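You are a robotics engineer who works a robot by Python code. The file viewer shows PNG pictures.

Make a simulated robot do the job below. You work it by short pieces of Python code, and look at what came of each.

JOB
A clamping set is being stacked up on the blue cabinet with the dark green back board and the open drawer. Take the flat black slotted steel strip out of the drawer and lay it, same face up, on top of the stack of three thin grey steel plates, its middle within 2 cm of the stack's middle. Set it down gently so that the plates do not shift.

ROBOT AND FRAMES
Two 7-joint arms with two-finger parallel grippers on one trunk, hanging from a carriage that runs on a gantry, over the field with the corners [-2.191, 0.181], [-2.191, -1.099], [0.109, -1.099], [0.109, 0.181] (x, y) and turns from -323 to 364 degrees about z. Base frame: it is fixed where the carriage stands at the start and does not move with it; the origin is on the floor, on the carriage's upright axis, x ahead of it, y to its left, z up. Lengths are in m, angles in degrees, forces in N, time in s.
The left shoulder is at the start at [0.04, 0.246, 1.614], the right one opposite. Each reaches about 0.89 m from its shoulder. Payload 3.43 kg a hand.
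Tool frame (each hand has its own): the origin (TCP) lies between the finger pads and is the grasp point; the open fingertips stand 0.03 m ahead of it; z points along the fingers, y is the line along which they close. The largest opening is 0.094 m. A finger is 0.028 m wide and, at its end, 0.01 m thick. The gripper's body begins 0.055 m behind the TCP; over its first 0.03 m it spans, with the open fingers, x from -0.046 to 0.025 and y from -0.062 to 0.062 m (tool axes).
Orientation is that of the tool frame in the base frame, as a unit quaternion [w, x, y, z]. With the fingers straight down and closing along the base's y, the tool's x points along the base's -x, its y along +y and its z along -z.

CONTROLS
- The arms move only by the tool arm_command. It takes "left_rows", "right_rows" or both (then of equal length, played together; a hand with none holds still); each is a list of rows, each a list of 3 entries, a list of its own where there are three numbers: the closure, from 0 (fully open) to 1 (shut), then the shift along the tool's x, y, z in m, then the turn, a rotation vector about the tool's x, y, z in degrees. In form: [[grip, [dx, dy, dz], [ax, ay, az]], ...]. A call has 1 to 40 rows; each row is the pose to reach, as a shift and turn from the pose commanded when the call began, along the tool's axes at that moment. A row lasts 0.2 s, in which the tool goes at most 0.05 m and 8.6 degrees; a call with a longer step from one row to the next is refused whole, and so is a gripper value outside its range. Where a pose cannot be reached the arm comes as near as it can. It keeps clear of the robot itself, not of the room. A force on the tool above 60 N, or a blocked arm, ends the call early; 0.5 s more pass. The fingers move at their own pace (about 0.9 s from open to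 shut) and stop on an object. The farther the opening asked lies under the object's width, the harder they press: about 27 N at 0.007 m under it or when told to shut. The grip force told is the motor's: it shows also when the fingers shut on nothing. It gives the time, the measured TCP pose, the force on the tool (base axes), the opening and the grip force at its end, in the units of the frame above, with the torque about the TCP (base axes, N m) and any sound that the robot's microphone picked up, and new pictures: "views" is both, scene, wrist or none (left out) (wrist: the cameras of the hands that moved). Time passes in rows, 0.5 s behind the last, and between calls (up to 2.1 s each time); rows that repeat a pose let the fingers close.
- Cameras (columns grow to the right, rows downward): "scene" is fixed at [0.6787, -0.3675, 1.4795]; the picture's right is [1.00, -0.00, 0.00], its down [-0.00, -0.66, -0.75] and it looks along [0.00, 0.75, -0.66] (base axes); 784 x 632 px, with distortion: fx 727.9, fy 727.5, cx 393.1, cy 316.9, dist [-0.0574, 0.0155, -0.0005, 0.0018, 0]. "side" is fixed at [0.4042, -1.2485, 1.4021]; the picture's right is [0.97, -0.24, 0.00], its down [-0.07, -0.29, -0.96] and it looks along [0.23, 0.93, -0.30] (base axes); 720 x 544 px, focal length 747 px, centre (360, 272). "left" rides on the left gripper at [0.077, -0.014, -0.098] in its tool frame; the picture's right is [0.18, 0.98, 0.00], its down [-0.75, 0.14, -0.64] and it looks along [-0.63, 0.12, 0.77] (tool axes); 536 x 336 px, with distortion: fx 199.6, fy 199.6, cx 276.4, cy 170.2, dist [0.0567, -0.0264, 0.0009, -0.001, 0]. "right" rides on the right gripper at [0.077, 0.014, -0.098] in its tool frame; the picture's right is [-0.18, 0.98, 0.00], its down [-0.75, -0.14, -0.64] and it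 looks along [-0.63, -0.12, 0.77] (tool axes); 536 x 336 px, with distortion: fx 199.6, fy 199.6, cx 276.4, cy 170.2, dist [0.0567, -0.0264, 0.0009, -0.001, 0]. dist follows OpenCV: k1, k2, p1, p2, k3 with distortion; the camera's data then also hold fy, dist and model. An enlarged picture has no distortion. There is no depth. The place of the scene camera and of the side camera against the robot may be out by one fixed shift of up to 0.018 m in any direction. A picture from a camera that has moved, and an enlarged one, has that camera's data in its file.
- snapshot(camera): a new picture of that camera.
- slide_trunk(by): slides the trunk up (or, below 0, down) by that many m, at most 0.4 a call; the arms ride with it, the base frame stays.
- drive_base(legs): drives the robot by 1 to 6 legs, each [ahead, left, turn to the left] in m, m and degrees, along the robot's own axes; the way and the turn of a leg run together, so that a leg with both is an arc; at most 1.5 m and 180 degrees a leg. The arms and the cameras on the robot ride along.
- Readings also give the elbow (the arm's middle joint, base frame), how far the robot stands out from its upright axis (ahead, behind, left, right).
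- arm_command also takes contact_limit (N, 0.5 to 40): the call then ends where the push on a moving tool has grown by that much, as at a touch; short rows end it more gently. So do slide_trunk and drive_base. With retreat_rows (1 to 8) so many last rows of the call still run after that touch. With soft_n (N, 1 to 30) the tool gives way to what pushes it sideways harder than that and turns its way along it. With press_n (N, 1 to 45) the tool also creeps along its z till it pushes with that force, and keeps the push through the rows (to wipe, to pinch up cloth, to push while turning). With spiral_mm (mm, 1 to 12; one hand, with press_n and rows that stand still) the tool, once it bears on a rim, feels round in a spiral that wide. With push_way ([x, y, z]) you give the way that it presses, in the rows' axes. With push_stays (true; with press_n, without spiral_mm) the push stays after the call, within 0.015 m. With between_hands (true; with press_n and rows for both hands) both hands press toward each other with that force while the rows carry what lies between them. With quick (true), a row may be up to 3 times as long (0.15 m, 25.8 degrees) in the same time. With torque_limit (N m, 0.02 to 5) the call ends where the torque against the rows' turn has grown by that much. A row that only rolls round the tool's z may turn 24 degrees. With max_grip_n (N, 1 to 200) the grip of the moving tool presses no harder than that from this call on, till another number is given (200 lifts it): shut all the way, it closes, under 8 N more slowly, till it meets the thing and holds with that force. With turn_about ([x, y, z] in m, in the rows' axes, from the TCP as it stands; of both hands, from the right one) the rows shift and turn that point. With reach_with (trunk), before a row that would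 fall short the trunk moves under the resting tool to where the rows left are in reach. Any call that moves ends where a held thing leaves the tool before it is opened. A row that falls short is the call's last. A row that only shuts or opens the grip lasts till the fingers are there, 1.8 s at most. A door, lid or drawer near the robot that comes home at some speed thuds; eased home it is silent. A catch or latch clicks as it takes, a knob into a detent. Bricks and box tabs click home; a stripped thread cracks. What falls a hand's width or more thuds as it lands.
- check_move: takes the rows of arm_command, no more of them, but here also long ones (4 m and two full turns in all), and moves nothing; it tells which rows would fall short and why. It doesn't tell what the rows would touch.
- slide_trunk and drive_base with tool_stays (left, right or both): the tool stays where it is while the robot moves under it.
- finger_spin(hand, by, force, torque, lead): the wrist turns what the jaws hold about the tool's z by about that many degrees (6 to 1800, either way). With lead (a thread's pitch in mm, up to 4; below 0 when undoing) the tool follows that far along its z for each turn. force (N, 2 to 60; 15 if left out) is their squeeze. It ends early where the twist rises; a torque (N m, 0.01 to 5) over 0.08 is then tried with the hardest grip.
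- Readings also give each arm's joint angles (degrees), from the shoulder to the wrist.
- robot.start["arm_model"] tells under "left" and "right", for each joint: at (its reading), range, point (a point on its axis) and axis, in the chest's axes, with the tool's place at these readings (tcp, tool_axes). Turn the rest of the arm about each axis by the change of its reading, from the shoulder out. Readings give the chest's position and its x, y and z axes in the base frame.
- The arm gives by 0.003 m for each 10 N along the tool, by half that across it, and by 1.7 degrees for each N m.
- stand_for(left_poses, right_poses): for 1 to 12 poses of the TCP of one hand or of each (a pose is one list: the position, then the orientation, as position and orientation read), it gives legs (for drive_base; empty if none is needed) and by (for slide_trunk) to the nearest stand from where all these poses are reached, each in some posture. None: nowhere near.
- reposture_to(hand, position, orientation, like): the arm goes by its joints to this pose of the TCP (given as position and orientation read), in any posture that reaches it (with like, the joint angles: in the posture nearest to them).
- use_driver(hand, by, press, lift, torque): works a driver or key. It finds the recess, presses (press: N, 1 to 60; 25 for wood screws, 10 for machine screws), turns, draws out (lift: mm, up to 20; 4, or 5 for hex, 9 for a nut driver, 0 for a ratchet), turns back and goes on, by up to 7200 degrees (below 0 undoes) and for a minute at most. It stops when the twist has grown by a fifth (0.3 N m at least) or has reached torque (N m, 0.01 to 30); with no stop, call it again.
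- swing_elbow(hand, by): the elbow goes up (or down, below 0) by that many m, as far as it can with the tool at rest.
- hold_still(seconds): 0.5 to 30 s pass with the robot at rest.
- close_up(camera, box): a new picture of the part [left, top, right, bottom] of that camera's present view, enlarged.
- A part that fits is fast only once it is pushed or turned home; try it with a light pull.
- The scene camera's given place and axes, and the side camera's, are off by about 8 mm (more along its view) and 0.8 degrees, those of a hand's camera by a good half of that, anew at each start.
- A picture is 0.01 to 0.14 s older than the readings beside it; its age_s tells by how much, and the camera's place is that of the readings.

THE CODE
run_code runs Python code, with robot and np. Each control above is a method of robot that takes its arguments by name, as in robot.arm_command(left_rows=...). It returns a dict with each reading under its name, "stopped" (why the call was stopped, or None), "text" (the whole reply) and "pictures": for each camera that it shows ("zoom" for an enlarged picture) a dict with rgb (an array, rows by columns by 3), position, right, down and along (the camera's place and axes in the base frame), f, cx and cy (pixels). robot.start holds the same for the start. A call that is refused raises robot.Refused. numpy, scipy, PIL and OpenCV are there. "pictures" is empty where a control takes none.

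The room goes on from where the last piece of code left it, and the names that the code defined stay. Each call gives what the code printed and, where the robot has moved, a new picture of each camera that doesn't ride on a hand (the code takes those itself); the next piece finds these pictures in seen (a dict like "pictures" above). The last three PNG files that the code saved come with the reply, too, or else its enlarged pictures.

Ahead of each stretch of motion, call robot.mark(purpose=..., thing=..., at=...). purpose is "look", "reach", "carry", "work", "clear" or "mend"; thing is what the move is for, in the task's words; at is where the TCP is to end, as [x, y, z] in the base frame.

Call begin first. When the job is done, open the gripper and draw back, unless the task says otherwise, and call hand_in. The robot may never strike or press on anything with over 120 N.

Request:
begin()

```text
The code runs in /workdir/runs/start0.
t: 0.0
left_position: [0.5226, 0.3506, 1.1337]
left_orientation: [0.0, 0.001, 1.0, 0.0]
left_contact_force: [0.9, -0.5, -0.1]
left_ft_torque: [0.0, 0.0, -0.02]
left_width: 0.0939
left_grip_force: 0.0
left_joint angles: [17.2, 4.2, 9.3, 80.9, 7.9, -98.7, -18.0]
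left_elbow: [0.1697, 0.2743, 1.3003]
right_position: [0.4631, -0.0197, 1.0902]
right_orientation: [0.0, 0.0, 1.0, 0.0]
right_contact_force: [-0.9, -0.1, -0.5]
right_ft_torque: [0.01, 0.01, 0.0]
right_width: 0.0942
right_grip_force: 0.0
right_joint angles: [13.2, -6.9, -26.7, 77.9, -2.8, -92.7, 30.3]
right_elbow: [0.1437, -0.1907, 1.2937]
trunk travel left (down, up): [-0.767, 0.014]
robot x, y, heading: [-0.0003, 0.001, -0.3]
stands out: [0.572, 0.094, 0.412, 0.31]
chest position: [0.0003, 0.0003, 1.6136]
chest axes: [[1.0, 0.0, 0.0], [0.0, 1.0, 0.0], [0.0, 0.0, 1.0]]
at 0 s; pictures: scene, side
```

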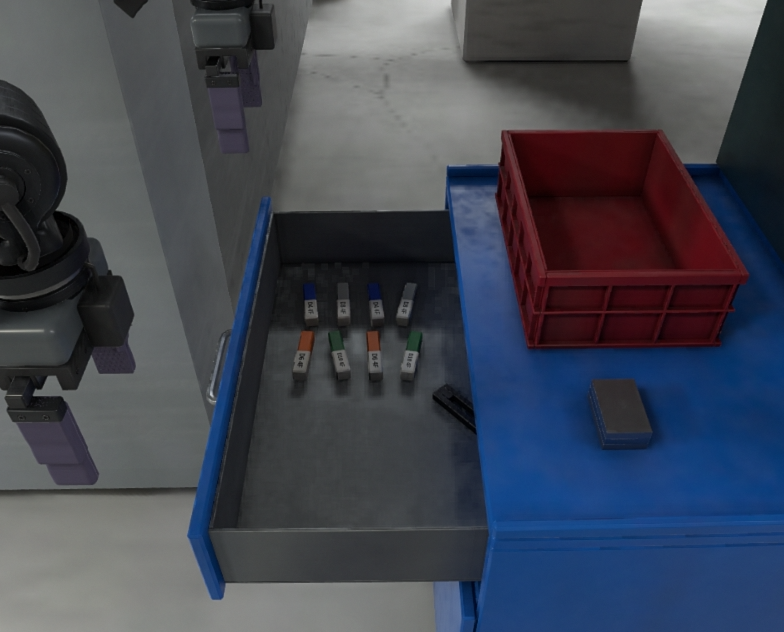

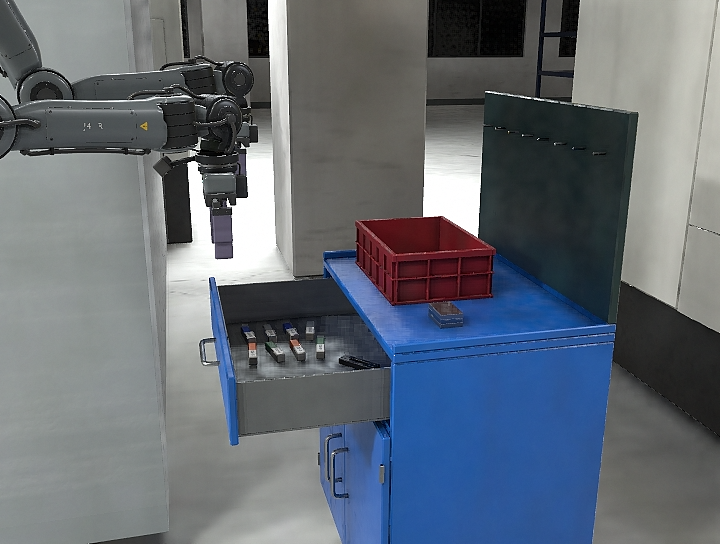

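```python
from PIL import Image
print(robot.start.keys())
for k,v in robot.start['pictures'].items():
    print(k,{a:b for a,b in v.items() if a!='rgb'})
z1=robot.close_up(camera='scene',box=[400,350,520,450])
z2=robot.close_up(camera='scene',box=[560,360,680,460])
z3=robot.close_up(camera='side',box=[310,325,410,400])
for i,z in enumerate([z1,z2,z3]):
    p=z['pictures']['zoom']; print({a:b for a,b in p.items() if a!='rgb'},p['rgb'].shape)
    Image.fromarray(p['rgb']).save(f'z{i}.png')
```

```text
dict_keys(['stopped', 'text', 't', 'left_position', 'left_orientation', 'left_contact_force', 'left_ft_torque', 'left_width', 'left_grip_force', 'left_joint angles', 'left_elbow', 'right_position', 'right_orientation', 'right_contact_force', 'right_ft_torque', 'right_width', 'right_grip_force', 'right_joint angles', 'right_elbow', 'trunk travel left (down, up)', 'robot x, y, heading', 'stands out', 'chest position', 'chest axes', 'pictures', 'arm_model'])
scene {'position': array([ 0.6787, -0.3675,  1.4795]), 'right': array([ 1.    , -0.0035,  0.    ]), 'down': array([-0.0023, -0.6644, -0.7474]), 'along': array([ 0.0026,  0.7474, -0.6644]), 'f': 727.9, 'cx': 393.1, 'cy': 316.9, 'fy': 727.5, 'dist': array([-0.0574,  0.0155, -0.0005,  0.0018,  0.    ]), 'model': 'radial', 'age_s': 0.05}
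right {'position': array([ 0.3858, -0.0076,  1.1869]), 'right': array([ 1.837e-01,  9.830e-01, -2.000e-04]), 'down': array([ 0.7546, -0.1408,  0.6409]), 'along': array([ 0.63  , -0.1178, -0.7677]), 'f': 199.6, 'cx': 276.4, 'cy': 170.2, 'fy': 199.6, 'dist': array([ 0.0567, -0.0264,  0.0009, -0.001 ,  0.    ]), 'model': 'radial', 'age_s': 0.032}
left {'position': array([0.4452, 0.3371, 1.2323]), 'right': array([-1.852e-01,  9.827e-01, -5.000e-04]), 'down': array([0.753 , 0.1423, 0.6425]), 'along': array([ 0.6314,  0.1187, -0.7663]), 'f': 199.6, 'cx': 276.4, 'cy': 170.2, 'fy': 199.6, 'dist': array([ 0.0567, -0.0264,  0.0009, -0.001 ,  0.    ]), 'model': 'radial', 'age_s': 0.035}
side {'position': array([ 0.4042, -1.2485,  1.4021]), 'right': array([ 0.9718, -0.236 ,  0.    ]), 'down': array([-0.0697, -0.287 , -0.9554]), 'along': array([ 0.2254,  0.9284, -0.2953]), 'f': 747.3, 'cx': 360.0, 'cy': 272.0, 'age_s': 0.02}
{'position': array([ 0.6787, -0.3675,  1.4795]), 'right': array([ 1.    , -0.0035,  0.    ]), 'down': array([-0.0023, -0.6644, -0.7474]), 'along': array([ 0.0026,  0.7474, -0.6644]), 'f': 4609.5, 'cx': -32.8, 'cy': -210.1, 'age_s': 0.05} (636, 784, 3)
{'position': array([ 0.6787, -0.3675,  1.4795]), 'right': array([ 1.    , -0.0035,  0.    ]), 'down': array([-0.0023, -0.6644, -0.7474]), 'along': array([ 0.0026,  0.7474, -0.6644]), 'f': 4567.7, 'cx': -1041.0, 'cy': -271.7, 'age_s': 0.05} (636, 784, 3)
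{'position': array([ 0.4042, -1.2485,  1.4021]), 'right': array([ 0.9718, -0.236 ,  0.    ]), 'down': array([-0.0697, -0.287 , -0.9554]), 'along': array([ 0.2254,  0.9284, -0.2953]), 'f': 5380.7, 'cx': 360.0, 'cy': -379.6, 'age_s': 0.02} (544, 720, 3)
at 0 s; pictures: z0.png, z1.png, z2.png
```

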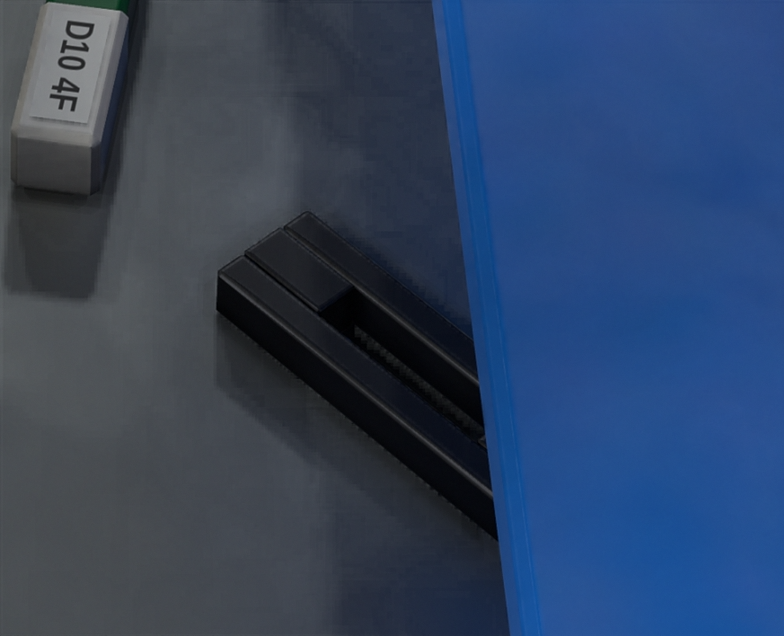

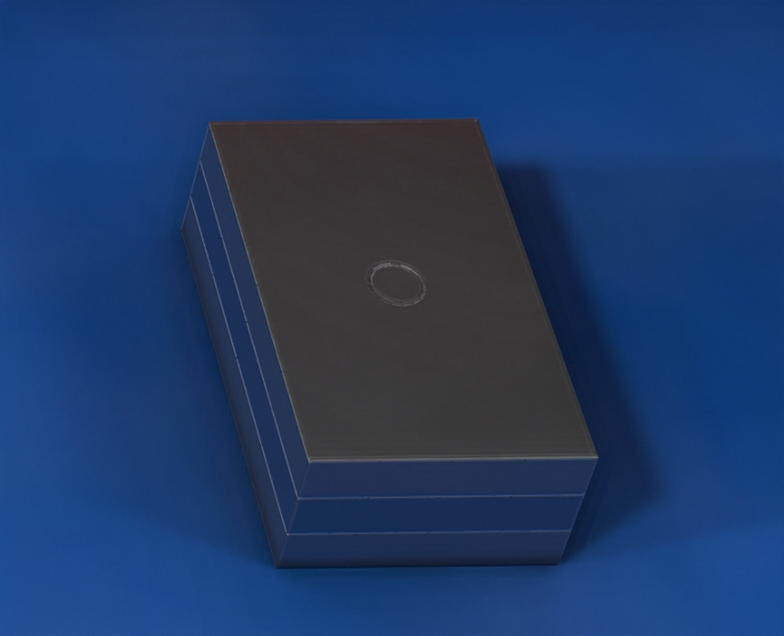

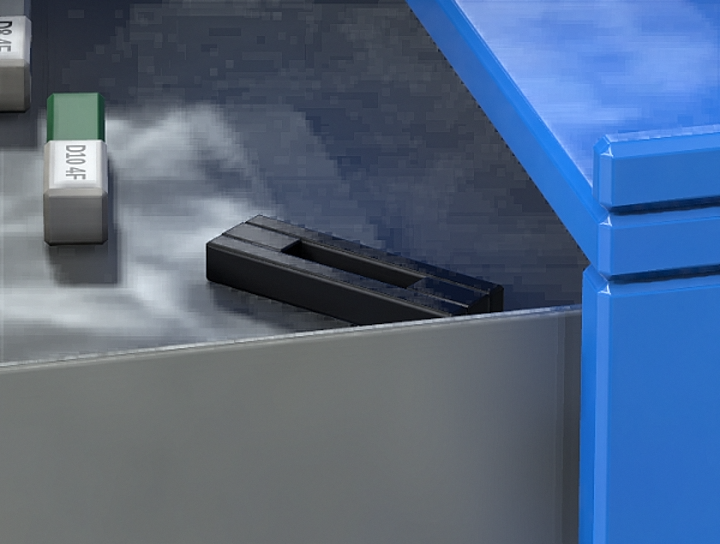

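```python
Z={'s_strip':z1['pictures']['zoom'],'s_stack':z2['pictures']['zoom'],'d_strip':z3['pictures']['zoom']}
z4=robot.close_up(camera='side',box=[410,285,490,345]); Z['d_stack']=z4['pictures']['zoom']
Image.fromarray(Z['d_stack']['rgb']).save('a0.png')
r=robot.snapshot(camera='right')['pictures']['right']; R0=r
l=robot.snapshot(camera='left')['pictures']['left']; L0=l
Image.fromarray(r['rgb']).resize((1072,672),Image.LANCZOS).save('a1.png')
Image.fromarray(l['rgb']).resize((1072,672),Image.LANCZOS).save('a2.png')
print({a:b for a,b in Z['d_stack'].items() if a!='rgb'})
print(robot.start['arm_model'])
```

```text
{'position': array([ 0.4042, -1.2485,  1.4021]), 'right': array([ 0.9718, -0.236 ,  0.    ]), 'down': array([-0.0697, -0.287 , -0.9554]), 'along': array([ 0.2254,  0.9284, -0.2953]), 'f': 6725.8, 'cx': -450.0, 'cy': -115.0, 'age_s': 0.02}
{'left': {'at': [17.24, 4.19, 9.31, 80.92, 7.93, -98.69, -17.97], 'range': [[-66.0, 170.0], [-23.0, 147.0], [-147.0, 147.0], [2.0, 144.0], [-84.0, 84.0], [-115.0, 115.0], [-172.0, 172.0]], 'point': [[0.04, 0.1732, 0.0], [0.04, 0.2462, 0.0], [0.07, 0.2536, -0.0968], [0.1695, 0.276, -0.3132], [0.4496, 0.3258, -0.3018], [0.5231, 0.3496, -0.29], [0.5231, 0.3496, -0.345]], 'axis': [[0.0, -1.0, 0.0], [0.9551, 0.0, 0.2964], [-0.2956, -0.073, 0.9525], [0.1758, -0.9842, -0.0208], [-0.1437, -0.0466, 0.9885], [0.3085, -0.9512, 0.0], [0.0, 0.0, 1.0]], 'slides': [False, False, False, False, False, False, False], 'tcp': [0.5231, 0.3496, -0.48], 'tool_axes': [[-1.0, 0.0, 0.0], [0.0, 1.0, 0.0], [0.0, 0.0, -1.0]]}, 'right': {'at': [13.18, -6.92, -26.72, 77.85, -2.8, -92.71, 30.33], 'range': [[-66.0, 170.0], [-23.0, 147.0], [-147.0, 147.0], [2.0, 144.0], [-84.0, 84.0], [-115.0, 115.0], [-172.0, 172.0]], 'point': [[0.04, -0.1732, 0.0], [0.04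, -0.2462, 0.0], [0.063, -0.2339, -0.0982], [0.1435, -0.1914, -0.3194], [0.3955, -0.0599, -0.3373], [0.4629, -0.0205, -0.3336], [0.4629, -0.0205, -0.3886]], 'axis': [[0.0, -1.0, 0.0], [-0.9737, 0.0, -0.228], [0.2264, 0.1205, -0.9666], [0.4624, -0.8867, -0.0023], [0.0409, 0.0239, -0.9989], [0.505, -0.8631, 0.0], [0.0, 0.0, -1.0]], 'slides': [False, False, False, False, False, False, False], 'tcp': [0.4629, -0.0205, -0.5236], 'tool_axes': [[-1.0, 0.0, 0.0], [0.0, 1.0, 0.0], [0.0, 0.0, -1.0]]}}
at 0 s; pictures: a0.png, a1.png, a2.png
```

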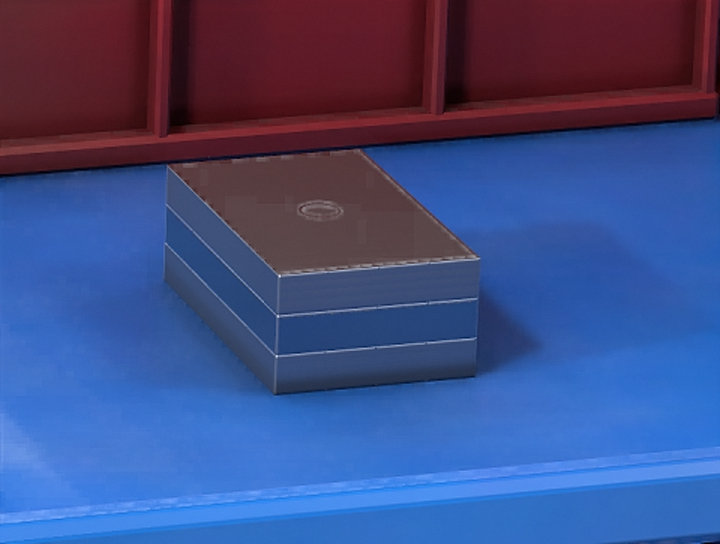

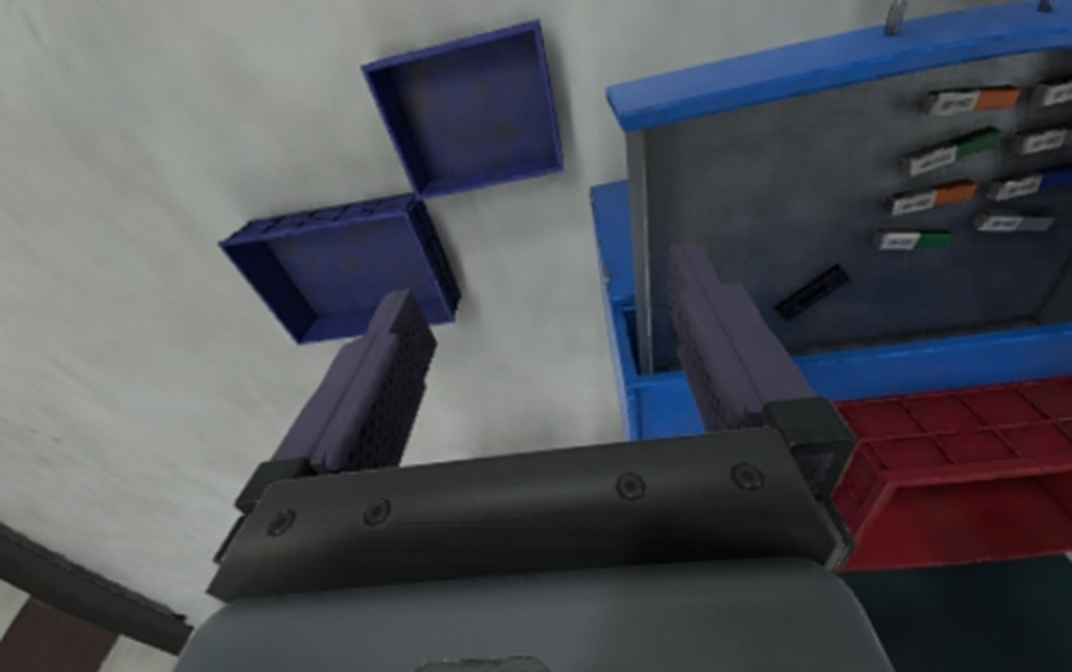

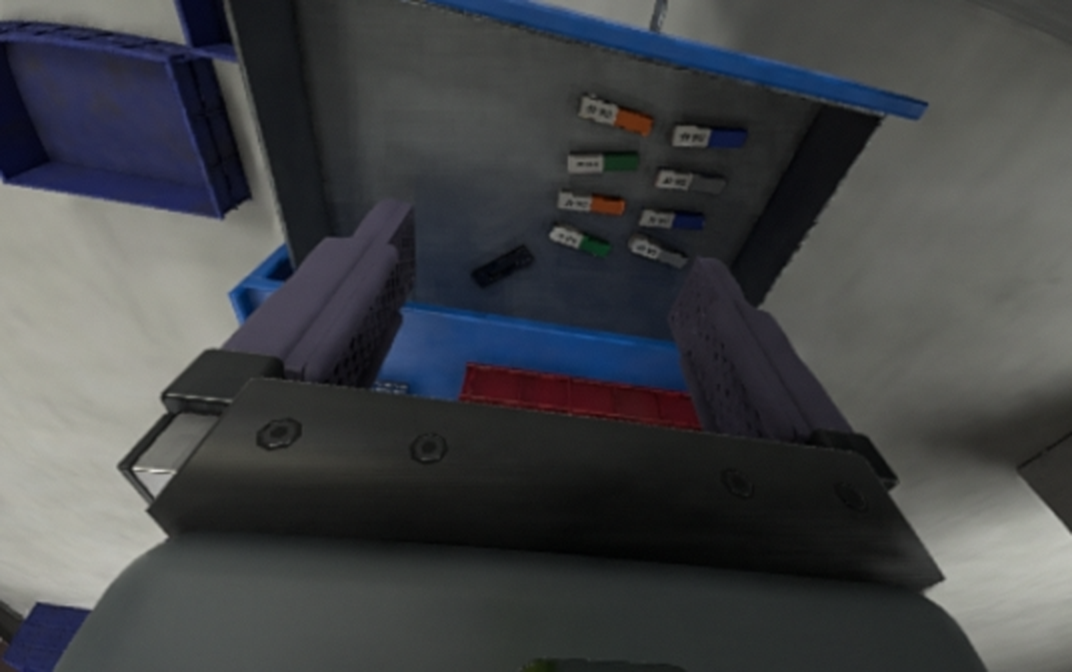

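```python
Z['r_strip']=robot.close_up(camera='right',box=[365,112,455,172])['pictures']['zoom']
Z['l_strip']=robot.close_up(camera='left',box=[215,105,305,165])['pictures']['zoom']
def sv(p,name,g=1.0):
    a=(255*(p['rgb']/255.)**g).astype(np.uint8); Image.fromarray(a).save(name)
sv(Z['r_strip'],'b0.png',0.6); sv(Z['l_strip'],'b1.png',0.6); sv(Z['d_strip'],'b2.png',0.6)
for k in ['r_strip','l_strip']: print({a:b for a,b in Z[k].items() if a!='rgb'},Z[k]['rgb'].shape)
```

```text
{'position': array([ 0.3858, -0.0076,  1.1869]), 'right': array([ 1.837e-01,  9.830e-01, -2.000e-04]), 'down': array([ 0.7546, -0.1408,  0.6409]), 'along': array([ 0.63  , -0.1178, -0.7677]), 'f': 1116.6, 'cx': -464.4, 'cy': 322.1, 'age_s': 0.032} (332, 536, 3)
{'position': array([0.4452, 0.3371, 1.2323]), 'right': array([-1.852e-01,  9.827e-01, -5.000e-04]), 'down': array([0.753 , 0.1423, 0.6425]), 'along': array([ 0.6314,  0.1187, -0.7663]), 'f': 1110.5, 'cx': 358.3, 'cy': 360.4, 'age_s': 0.035} (332, 536, 3)
at 0 s; pictures: b0.png, b1.png, b2.png
```

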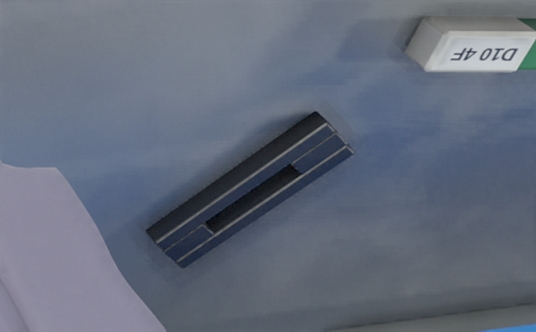

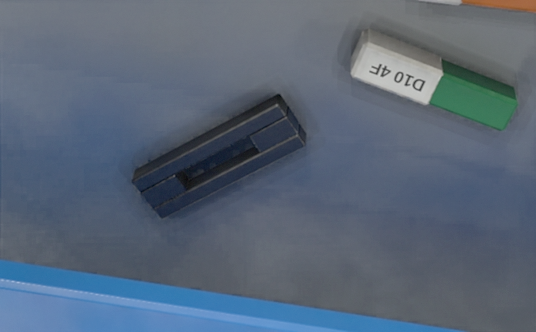

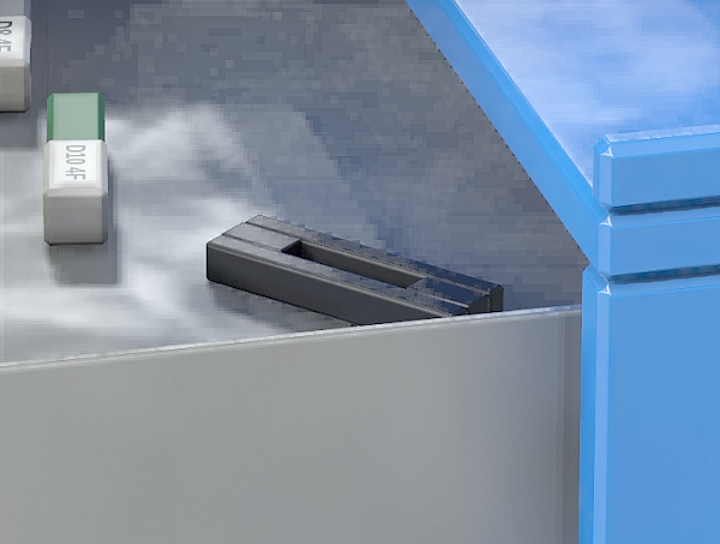

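```python
import cv2
def ray(p,u,v):
    if 'dist' in p and p.get('dist') is not None:
        K=np.array([[p['f'],0,p['cx']],[0,p.get('fy',p['f']),p['cy']],[0,0,1]])
        x,y=cv2.undistortPoints(np.array([[[u,v]]],float),K,np.array(p['dist'],float))[0,0]
    else:
        x=(u-p['cx'])/p['f']; y=(v-p['cy'])/p['f']
    d=np.array(p['along'])+x*np.array(p['right'])+y*np.array(p['down'])
    return np.array(p['position'],float),d/np.linalg.norm(d)
def tri(obs):
    A=np.zeros((3,3));b=np.zeros(3);rs=[]
    for p,u,v in obs:
        o,d=ray(p,u,v);M=np.eye(3)-np.outer(d,d);A+=M;b+=M@o;rs.append((o,M))
    X=np.linalg.solve(A,b)
    return X.round(4),[round(float(np.linalg.norm(M@(X-o))),4) for o,M in rs]
def onz(p,u,v,z):
    o,d=ray(p,u,v);return o+d*(z-o[2])/d[2]
def proj(p,X):
    q=np.array(X)-p['position'];c=np.array([q@p['right'],q@p['down'],q@p['along']])
    if 'dist' in p:
        K=np.array([[p['f'],0,p['cx']],[0,p.get('fy',p['f']),p['cy']],[0,0,1]])
        return cv2.projectPoints(c[None],np.zeros(3),np.zeros(3),K,np.array(p['dist'],float))[0][0,0]
    return np.array([p['cx']+p['f']*c[0]/c[2],p['cy']+p['f']*c[1]/c[2]])
S=robot.start['pictures']['scene'];D=robot.start['pictures']['side']
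s,d,r,l=Z['s_strip'],Z['d_strip'],Z['r_strip'],Z['l_strip']
print('A',tri([(s,218,271),(d,207,243)]),tri([(r,328,123),(l,287,113)]),tri([(s,218,271),(d,207,243),(r,328,123),(l,287,113)]))
print('B',tri([(s,307,211),(d,260,214)]),tri([(r,353,152),(l,305,144)]),tri([(s,307,211),(d,260,214),(r,353,152),(l,305,144)]))
print('Abot',tri([(s,217,309),(d,207,279)]),tri([(r,316,111),(l,279,94)]))
print('C',tri([(r,183,268),(l,161,218)]),tri([(d,502,286),(r,183,268),(l,161,218)]))
print('D',tri([(r,158,244),(l,141,191)]))
s2,d2=Z['s_stack'],Z['d_stack']
for n,a,b in [('fl',(210,123),(168,165)),('fr',(478,119),(360,150)),('nr',(598,457),(480,258)),('nl',(309,461),(279,275)),('nlb',(277,568),(275,394)),('nrb',(559,563),(476,376)),('c',(397,283),(320,210))]:
    print(n,tri([(s2,*a),(d2,*b)]))
print('cab near corner',tri([(S,490,524),(D,394,346)]))
print('cab far corner',tri([(S,447,167),(D,324,253)]))
print('drawer front near top',tri([(S,190,535),(D,226,376)]))
print('drawer front far top',tri([(S,263,198),(D,209,278)]))
print('crate near-left top',tri([(S,541,277),(D,393,257)]),'near right',tri([(S,748,274),(D,495,250)]))
```

```text
A (array([0.7417, 0.3647, 0.6767]), [0.0018, 0.0018]) (array([0.7493, 0.3506, 0.664 ]), [0.0063, 0.0063]) (array([0.7394, 0.3483, 0.6836]), [0.008, 0.0007, 0.0108, 0.0072])
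B (array([0.7639, 0.3836, 0.6769]), [0.0019, 0.0019]) (array([0.7638, 0.363 , 0.6715]), [0.0073, 0.0073]) (array([0.7589, 0.3628, 0.6857]), [0.0099, 0.0023, 0.0095, 0.0098])
Abot (array([0.7418, 0.3646, 0.6637]), [0.0016, 0.0016]) (array([0.741 , 0.3442, 0.6615]), [0.0074, 0.0074])
C (array([0.8263, 0.2864, 0.6744]), [0.0067, 0.0067]) (array([0.8218, 0.2854, 0.6831]), [0.0039, 0.0062, 0.0084])
D (array([0.8128, 0.2731, 0.6678]), [0.0057, 0.0057])
fl (array([0.9182, 0.2282, 0.8491]), [0.0006, 0.0006])
fr (array([0.9692, 0.2301, 0.8481]), [0.0002, 0.0002])
nr (array([0.9688, 0.147 , 0.8497]), [0.0001, 0.0001])
nl (array([0.9179, 0.1457, 0.8504]), [0.0003, 0.0003])
nlb (array([0.9178, 0.1454, 0.8206]), [0.0002, 0.0002])
nrb (array([0.969 , 0.147 , 0.8199]), [0.0, 0.0])
c (array([0.9434, 0.1878, 0.8495]), [0.0001, 0.0001])
cab near corner (array([0.7807, 0.0375, 0.8388]), [0.0033, 0.0033])
cab far corner (array([0.7808, 0.7523, 0.8314]), [0.0046, 0.0046])
drawer front near top (array([0.4639, 0.0481, 0.8043]), [0.0022, 0.0022])
drawer front far top (array([0.4588, 0.7127, 0.7942]), [0.0035, 0.0035])
crate near-left top (array([0.8601, 0.3171, 0.9343]), [0.0012, 0.0012]) near right (array([1.115 , 0.3259, 0.932 ]), [0.0012, 0.0012])
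at 0 s; pictures: none, as the robot has not moved
```

```python
Z['d_hand']=robot.close_up(camera='side',box=[130,110,300,270])['pictures']['zoom']
Z['s_lhand']=robot.close_up(camera='scene',box=[100,0,300,165])['pictures']['zoom']
Z['s_rhand']=robot.close_up(camera='scene',box=[0,230,220,500])['pictures']['zoom']
sv(Z['d_hand'],'c0.png',0.7); sv(Z['s_lhand'],'c1.png',0.7); sv(Z['s_rhand'],'c2.png',0.7)
st=robot.start
for k in ['d_hand','s_lhand','s_rhand']:
    p=Z[k];print(k,p['rgb'].shape)
    for h in ['left','right']:
        P=np.array(st[h+'_position'])
        print(h,'tcp',proj(p,P).round(),'tips',proj(p,P+[0,0.047,-0.03]).round(),proj(p,P+[0,-0.047,-0.03]).round(),'cam',proj(p,st['pictures'][h]['position']).round())
print(onz(S,100,490,0),onz(S,195,488,0))
```

```text
d_hand (544, 720, 3)
left tcp [434. 214.] tips [430. 248.] [443. 275.] cam [298.  60.]
right tcp [378. 431.] tips [376. 465.] [388. 516.] cam [201. 238.]
s_lhand (636, 784, 3)
left tcp [563. 432.] tips [600. 454.] [552. 610.] cam [197.  93.]
right tcp [ -11. 1520.] tips [  98. 1448.] [ -44. 1819.] cam [-599. 1088.]
s_rhand (636, 784, 3)
left tcp [ 594. -274.] tips [ 617. -260.] [ 588. -164.] cam [ 368. -484.]
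right tcp [239. 400.] tips [306. 355.] [219. 585.] cam [-125.  132.]
[-0.03352238  0.66302369  0.        ] [0.19942503 0.6707802  0.        ]
at 0 s; pictures: c0.png, c1.png, c2.png
```

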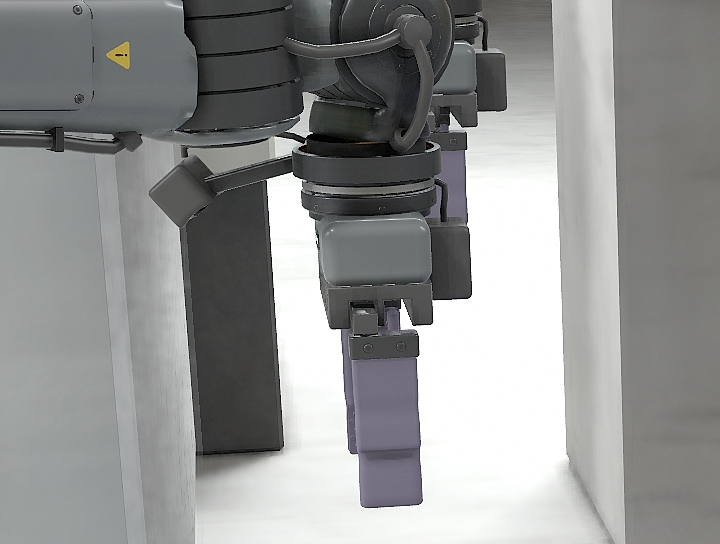

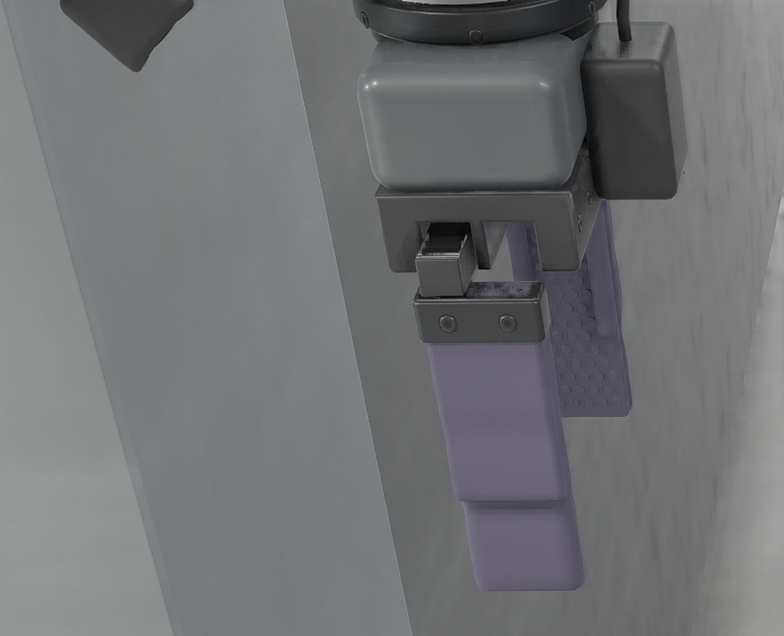

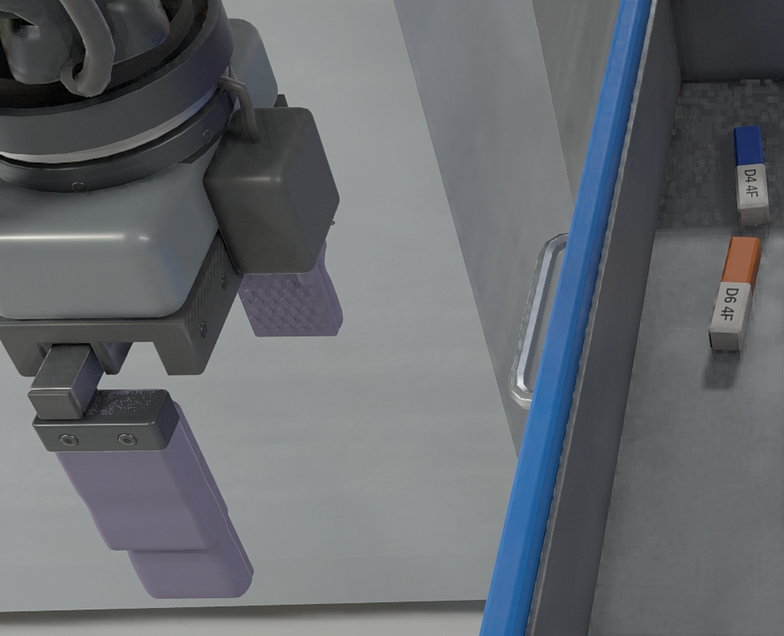

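```python
Z['s_box']=robot.close_up(camera='scene',box=[280,270,440,395])['pictures']['zoom']
Z['d_box']=robot.close_up(camera='side',box=[230,305,340,385])['pictures']['zoom']
Z['l_box']=robot.close_up(camera='left',box=[225,35,390,145])['pictures']['zoom']
Z['r_box']=robot.close_up(camera='right',box=[385,35,536,160])['pictures']['zoom']
sv(Z['s_box'],'c0.png',0.7); sv(Z['d_box'],'c1.png',0.9)
a=np.vstack([cv2.resize((255*(Z[k]['rgb']/255.)**0.7).astype(np.uint8),None,fx=2,fy=2,interpolation=cv2.INTER_CUBIC) for k in ['l_box','r_box']])
Image.fromarray(a).save('c2.png'); print(a.shape,[Z[k]['rgb'].shape for k in ['l_box','r_box']])
```

```text
(1328, 1072, 3) [(332, 536, 3), (332, 536, 3)]
at 0 s; pictures: c0.png, c1.png, c2.png
```

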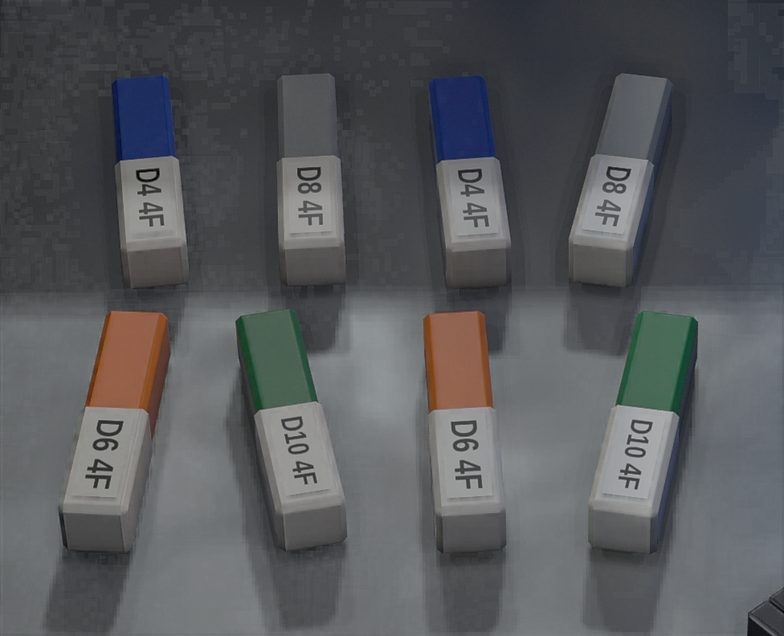

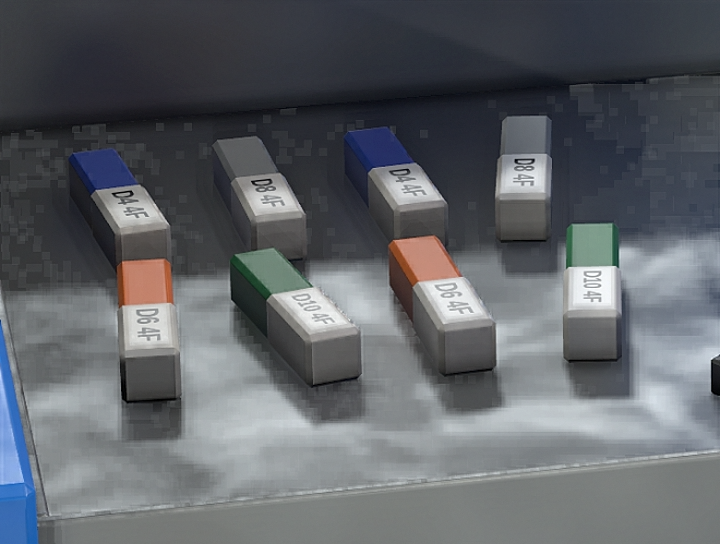

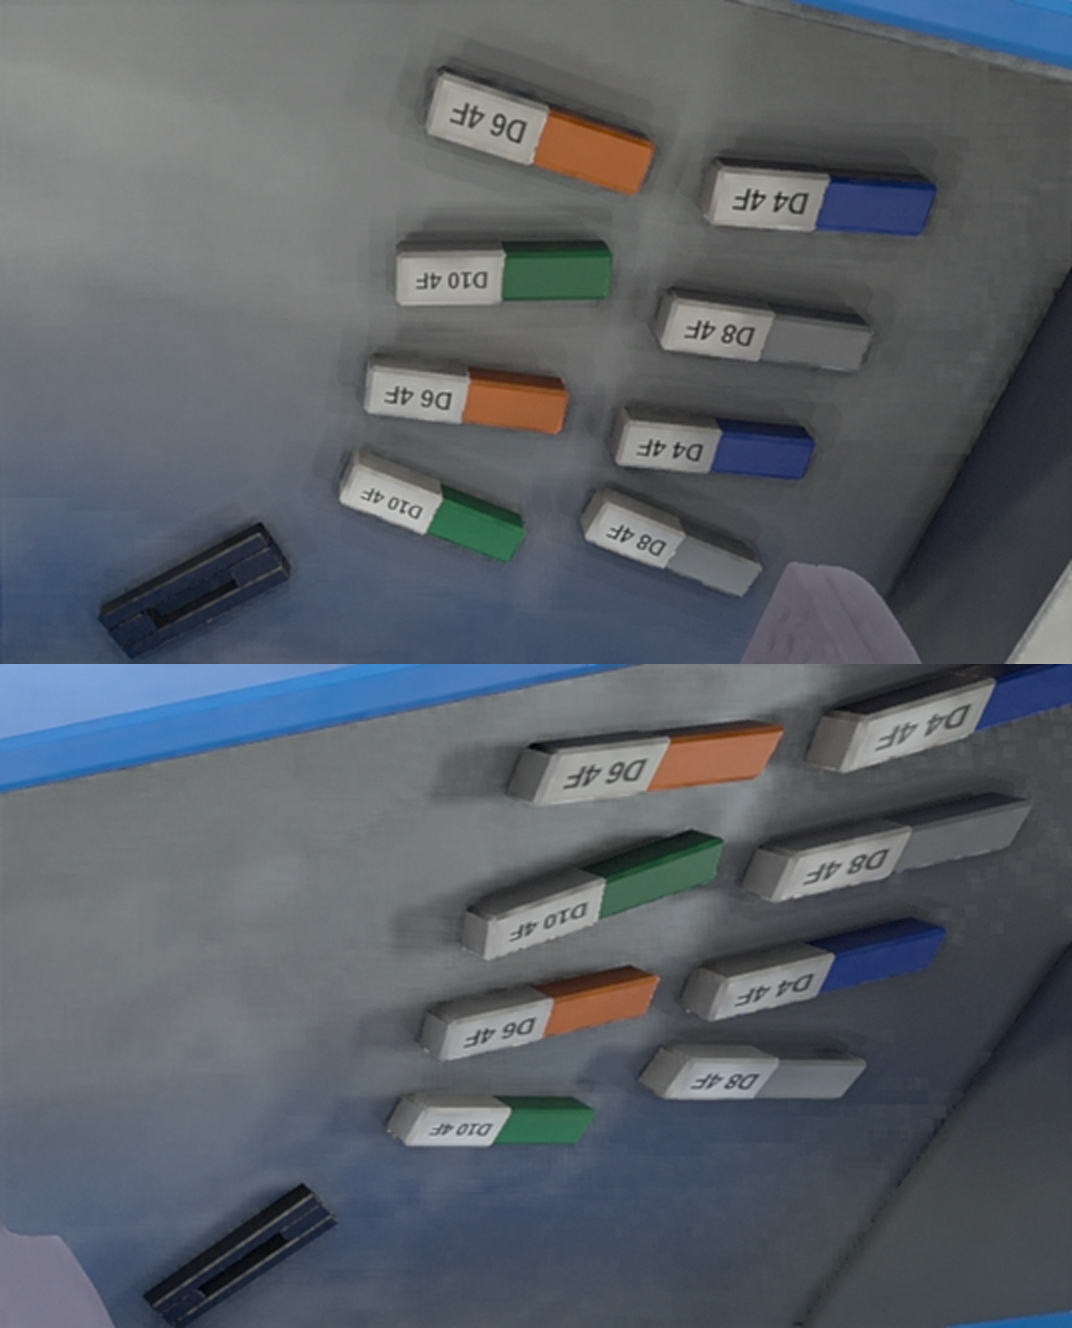

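```python
Z['d_cab']=robot.close_up(camera='side',box=[350,320,450,440])['pictures']['zoom']
Z['s_cab']=robot.close_up(camera='scene',box=[440,490,560,600])['pictures']['zoom']
Z['l_f1']=robot.close_up(camera='left',box=[150,85,240,175])['pictures']['zoom']
Z['l_f2']=robot.close_up(camera='left',box=[310,110,400,200])['pictures']['zoom']
sv(Z['d_cab'],'c0.png',0.9); sv(Z['s_cab'],'c1.png',0.7)
a=np.vstack([cv2.resize((255*(Z[k]['rgb']/255.)**0.7).astype(np.uint8),None,fx=2,fy=2,interpolation=cv2.INTER_CUBIC) for k in ['l_f1','l_f2']])
Image.fromarray(a).save('c2.png'); print(a.shape,[Z[k]['rgb'].shape for k in ['l_f1','l_f2']])
P=np.array(st['left_position'])
for k,sg in [('l_f1',-1),('l_f2',1)]:
    for x in (-0.014,0.014):
        for y in (0.047,0.057):
            print(k,x,y,(2*proj(Z[k],P+[x,sg*y,-0.03])).round())
```

```text
(1328, 1072, 3) [(332, 536, 3), (332, 536, 3)]
l_f1 -0.014 0.047 [638. 190.]
l_f1 -0.014 0.057 [525. 171.]
l_f1 0.014 0.047 [645. 447.]
l_f1 0.014 0.057 [544. 432.]
l_f2 -0.014 0.047 [446. 177.]
l_f2 -0.014 0.057 [541. 193.]
l_f2 0.014 0.047 [346. 396.]
l_f2 0.014 0.057 [432. 409.]
at 0 s; pictures: c0.png, c1.png, c2.png
```

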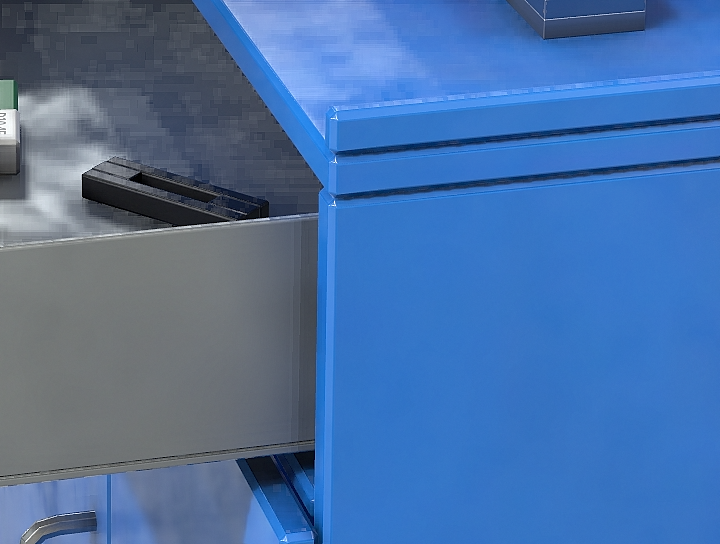

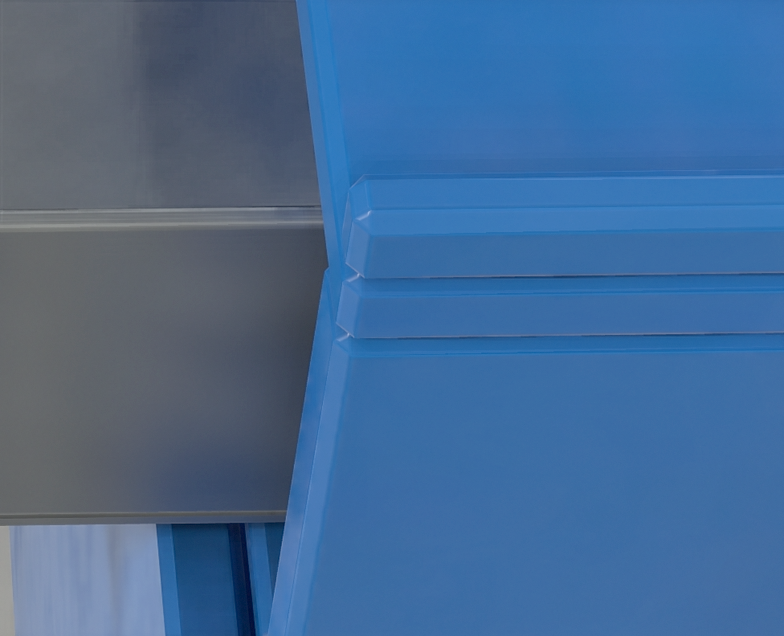

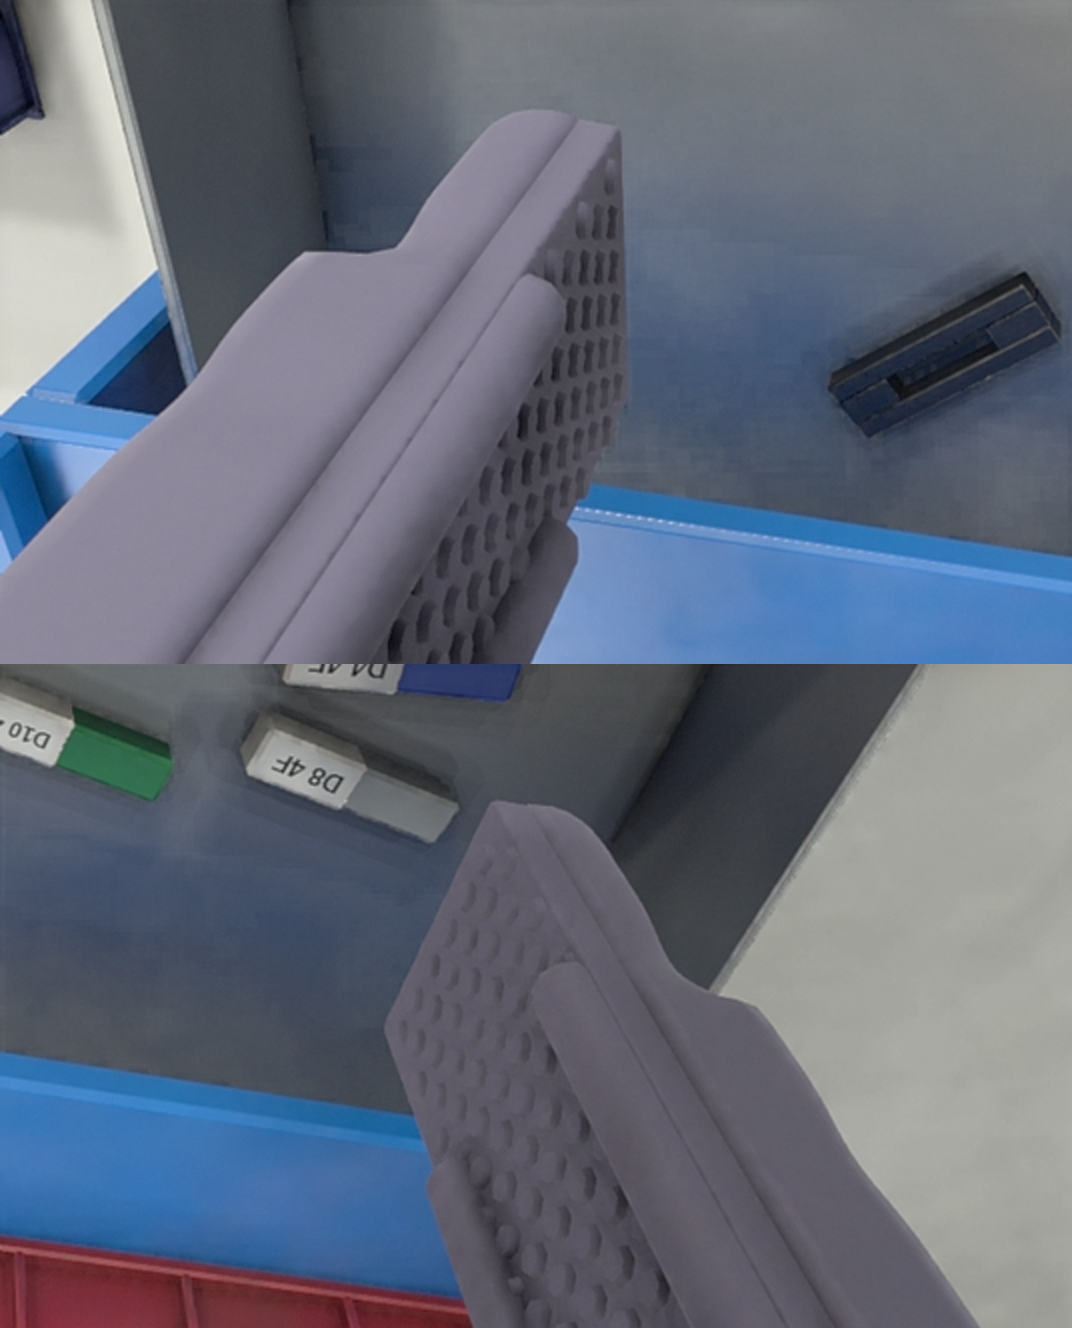

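```python
Z['r_f1']=robot.close_up(camera='right',box=[160,125,250,215])['pictures']['zoom']
Z['r_f2']=robot.close_up(camera='right',box=[305,105,395,195])['pictures']['zoom']
a=np.vstack([cv2.resize((255*(Z[k]['rgb']/255.)**0.7).astype(np.uint8),None,fx=2,fy=2,interpolation=cv2.INTER_CUBIC) for k in ['r_f1','r_f2']])
Image.fromarray(a).save('c2.png')
P=np.array(st['right_position'])
for k,sg in [('r_f1',-1),('r_f2',1)]:
    for x in (-0.014,0.014):
        print(k,x,(2*proj(Z[k],P+[x,sg*0.047,-0.03])).round())
```

```text
r_f1 -0.014 [581.  75.]
r_f1 0.014 [680. 297.]
r_f2 -0.014 [508.  54.]
r_f2 0.014 [499. 311.]
at 0 s; pictures: c2.png
```

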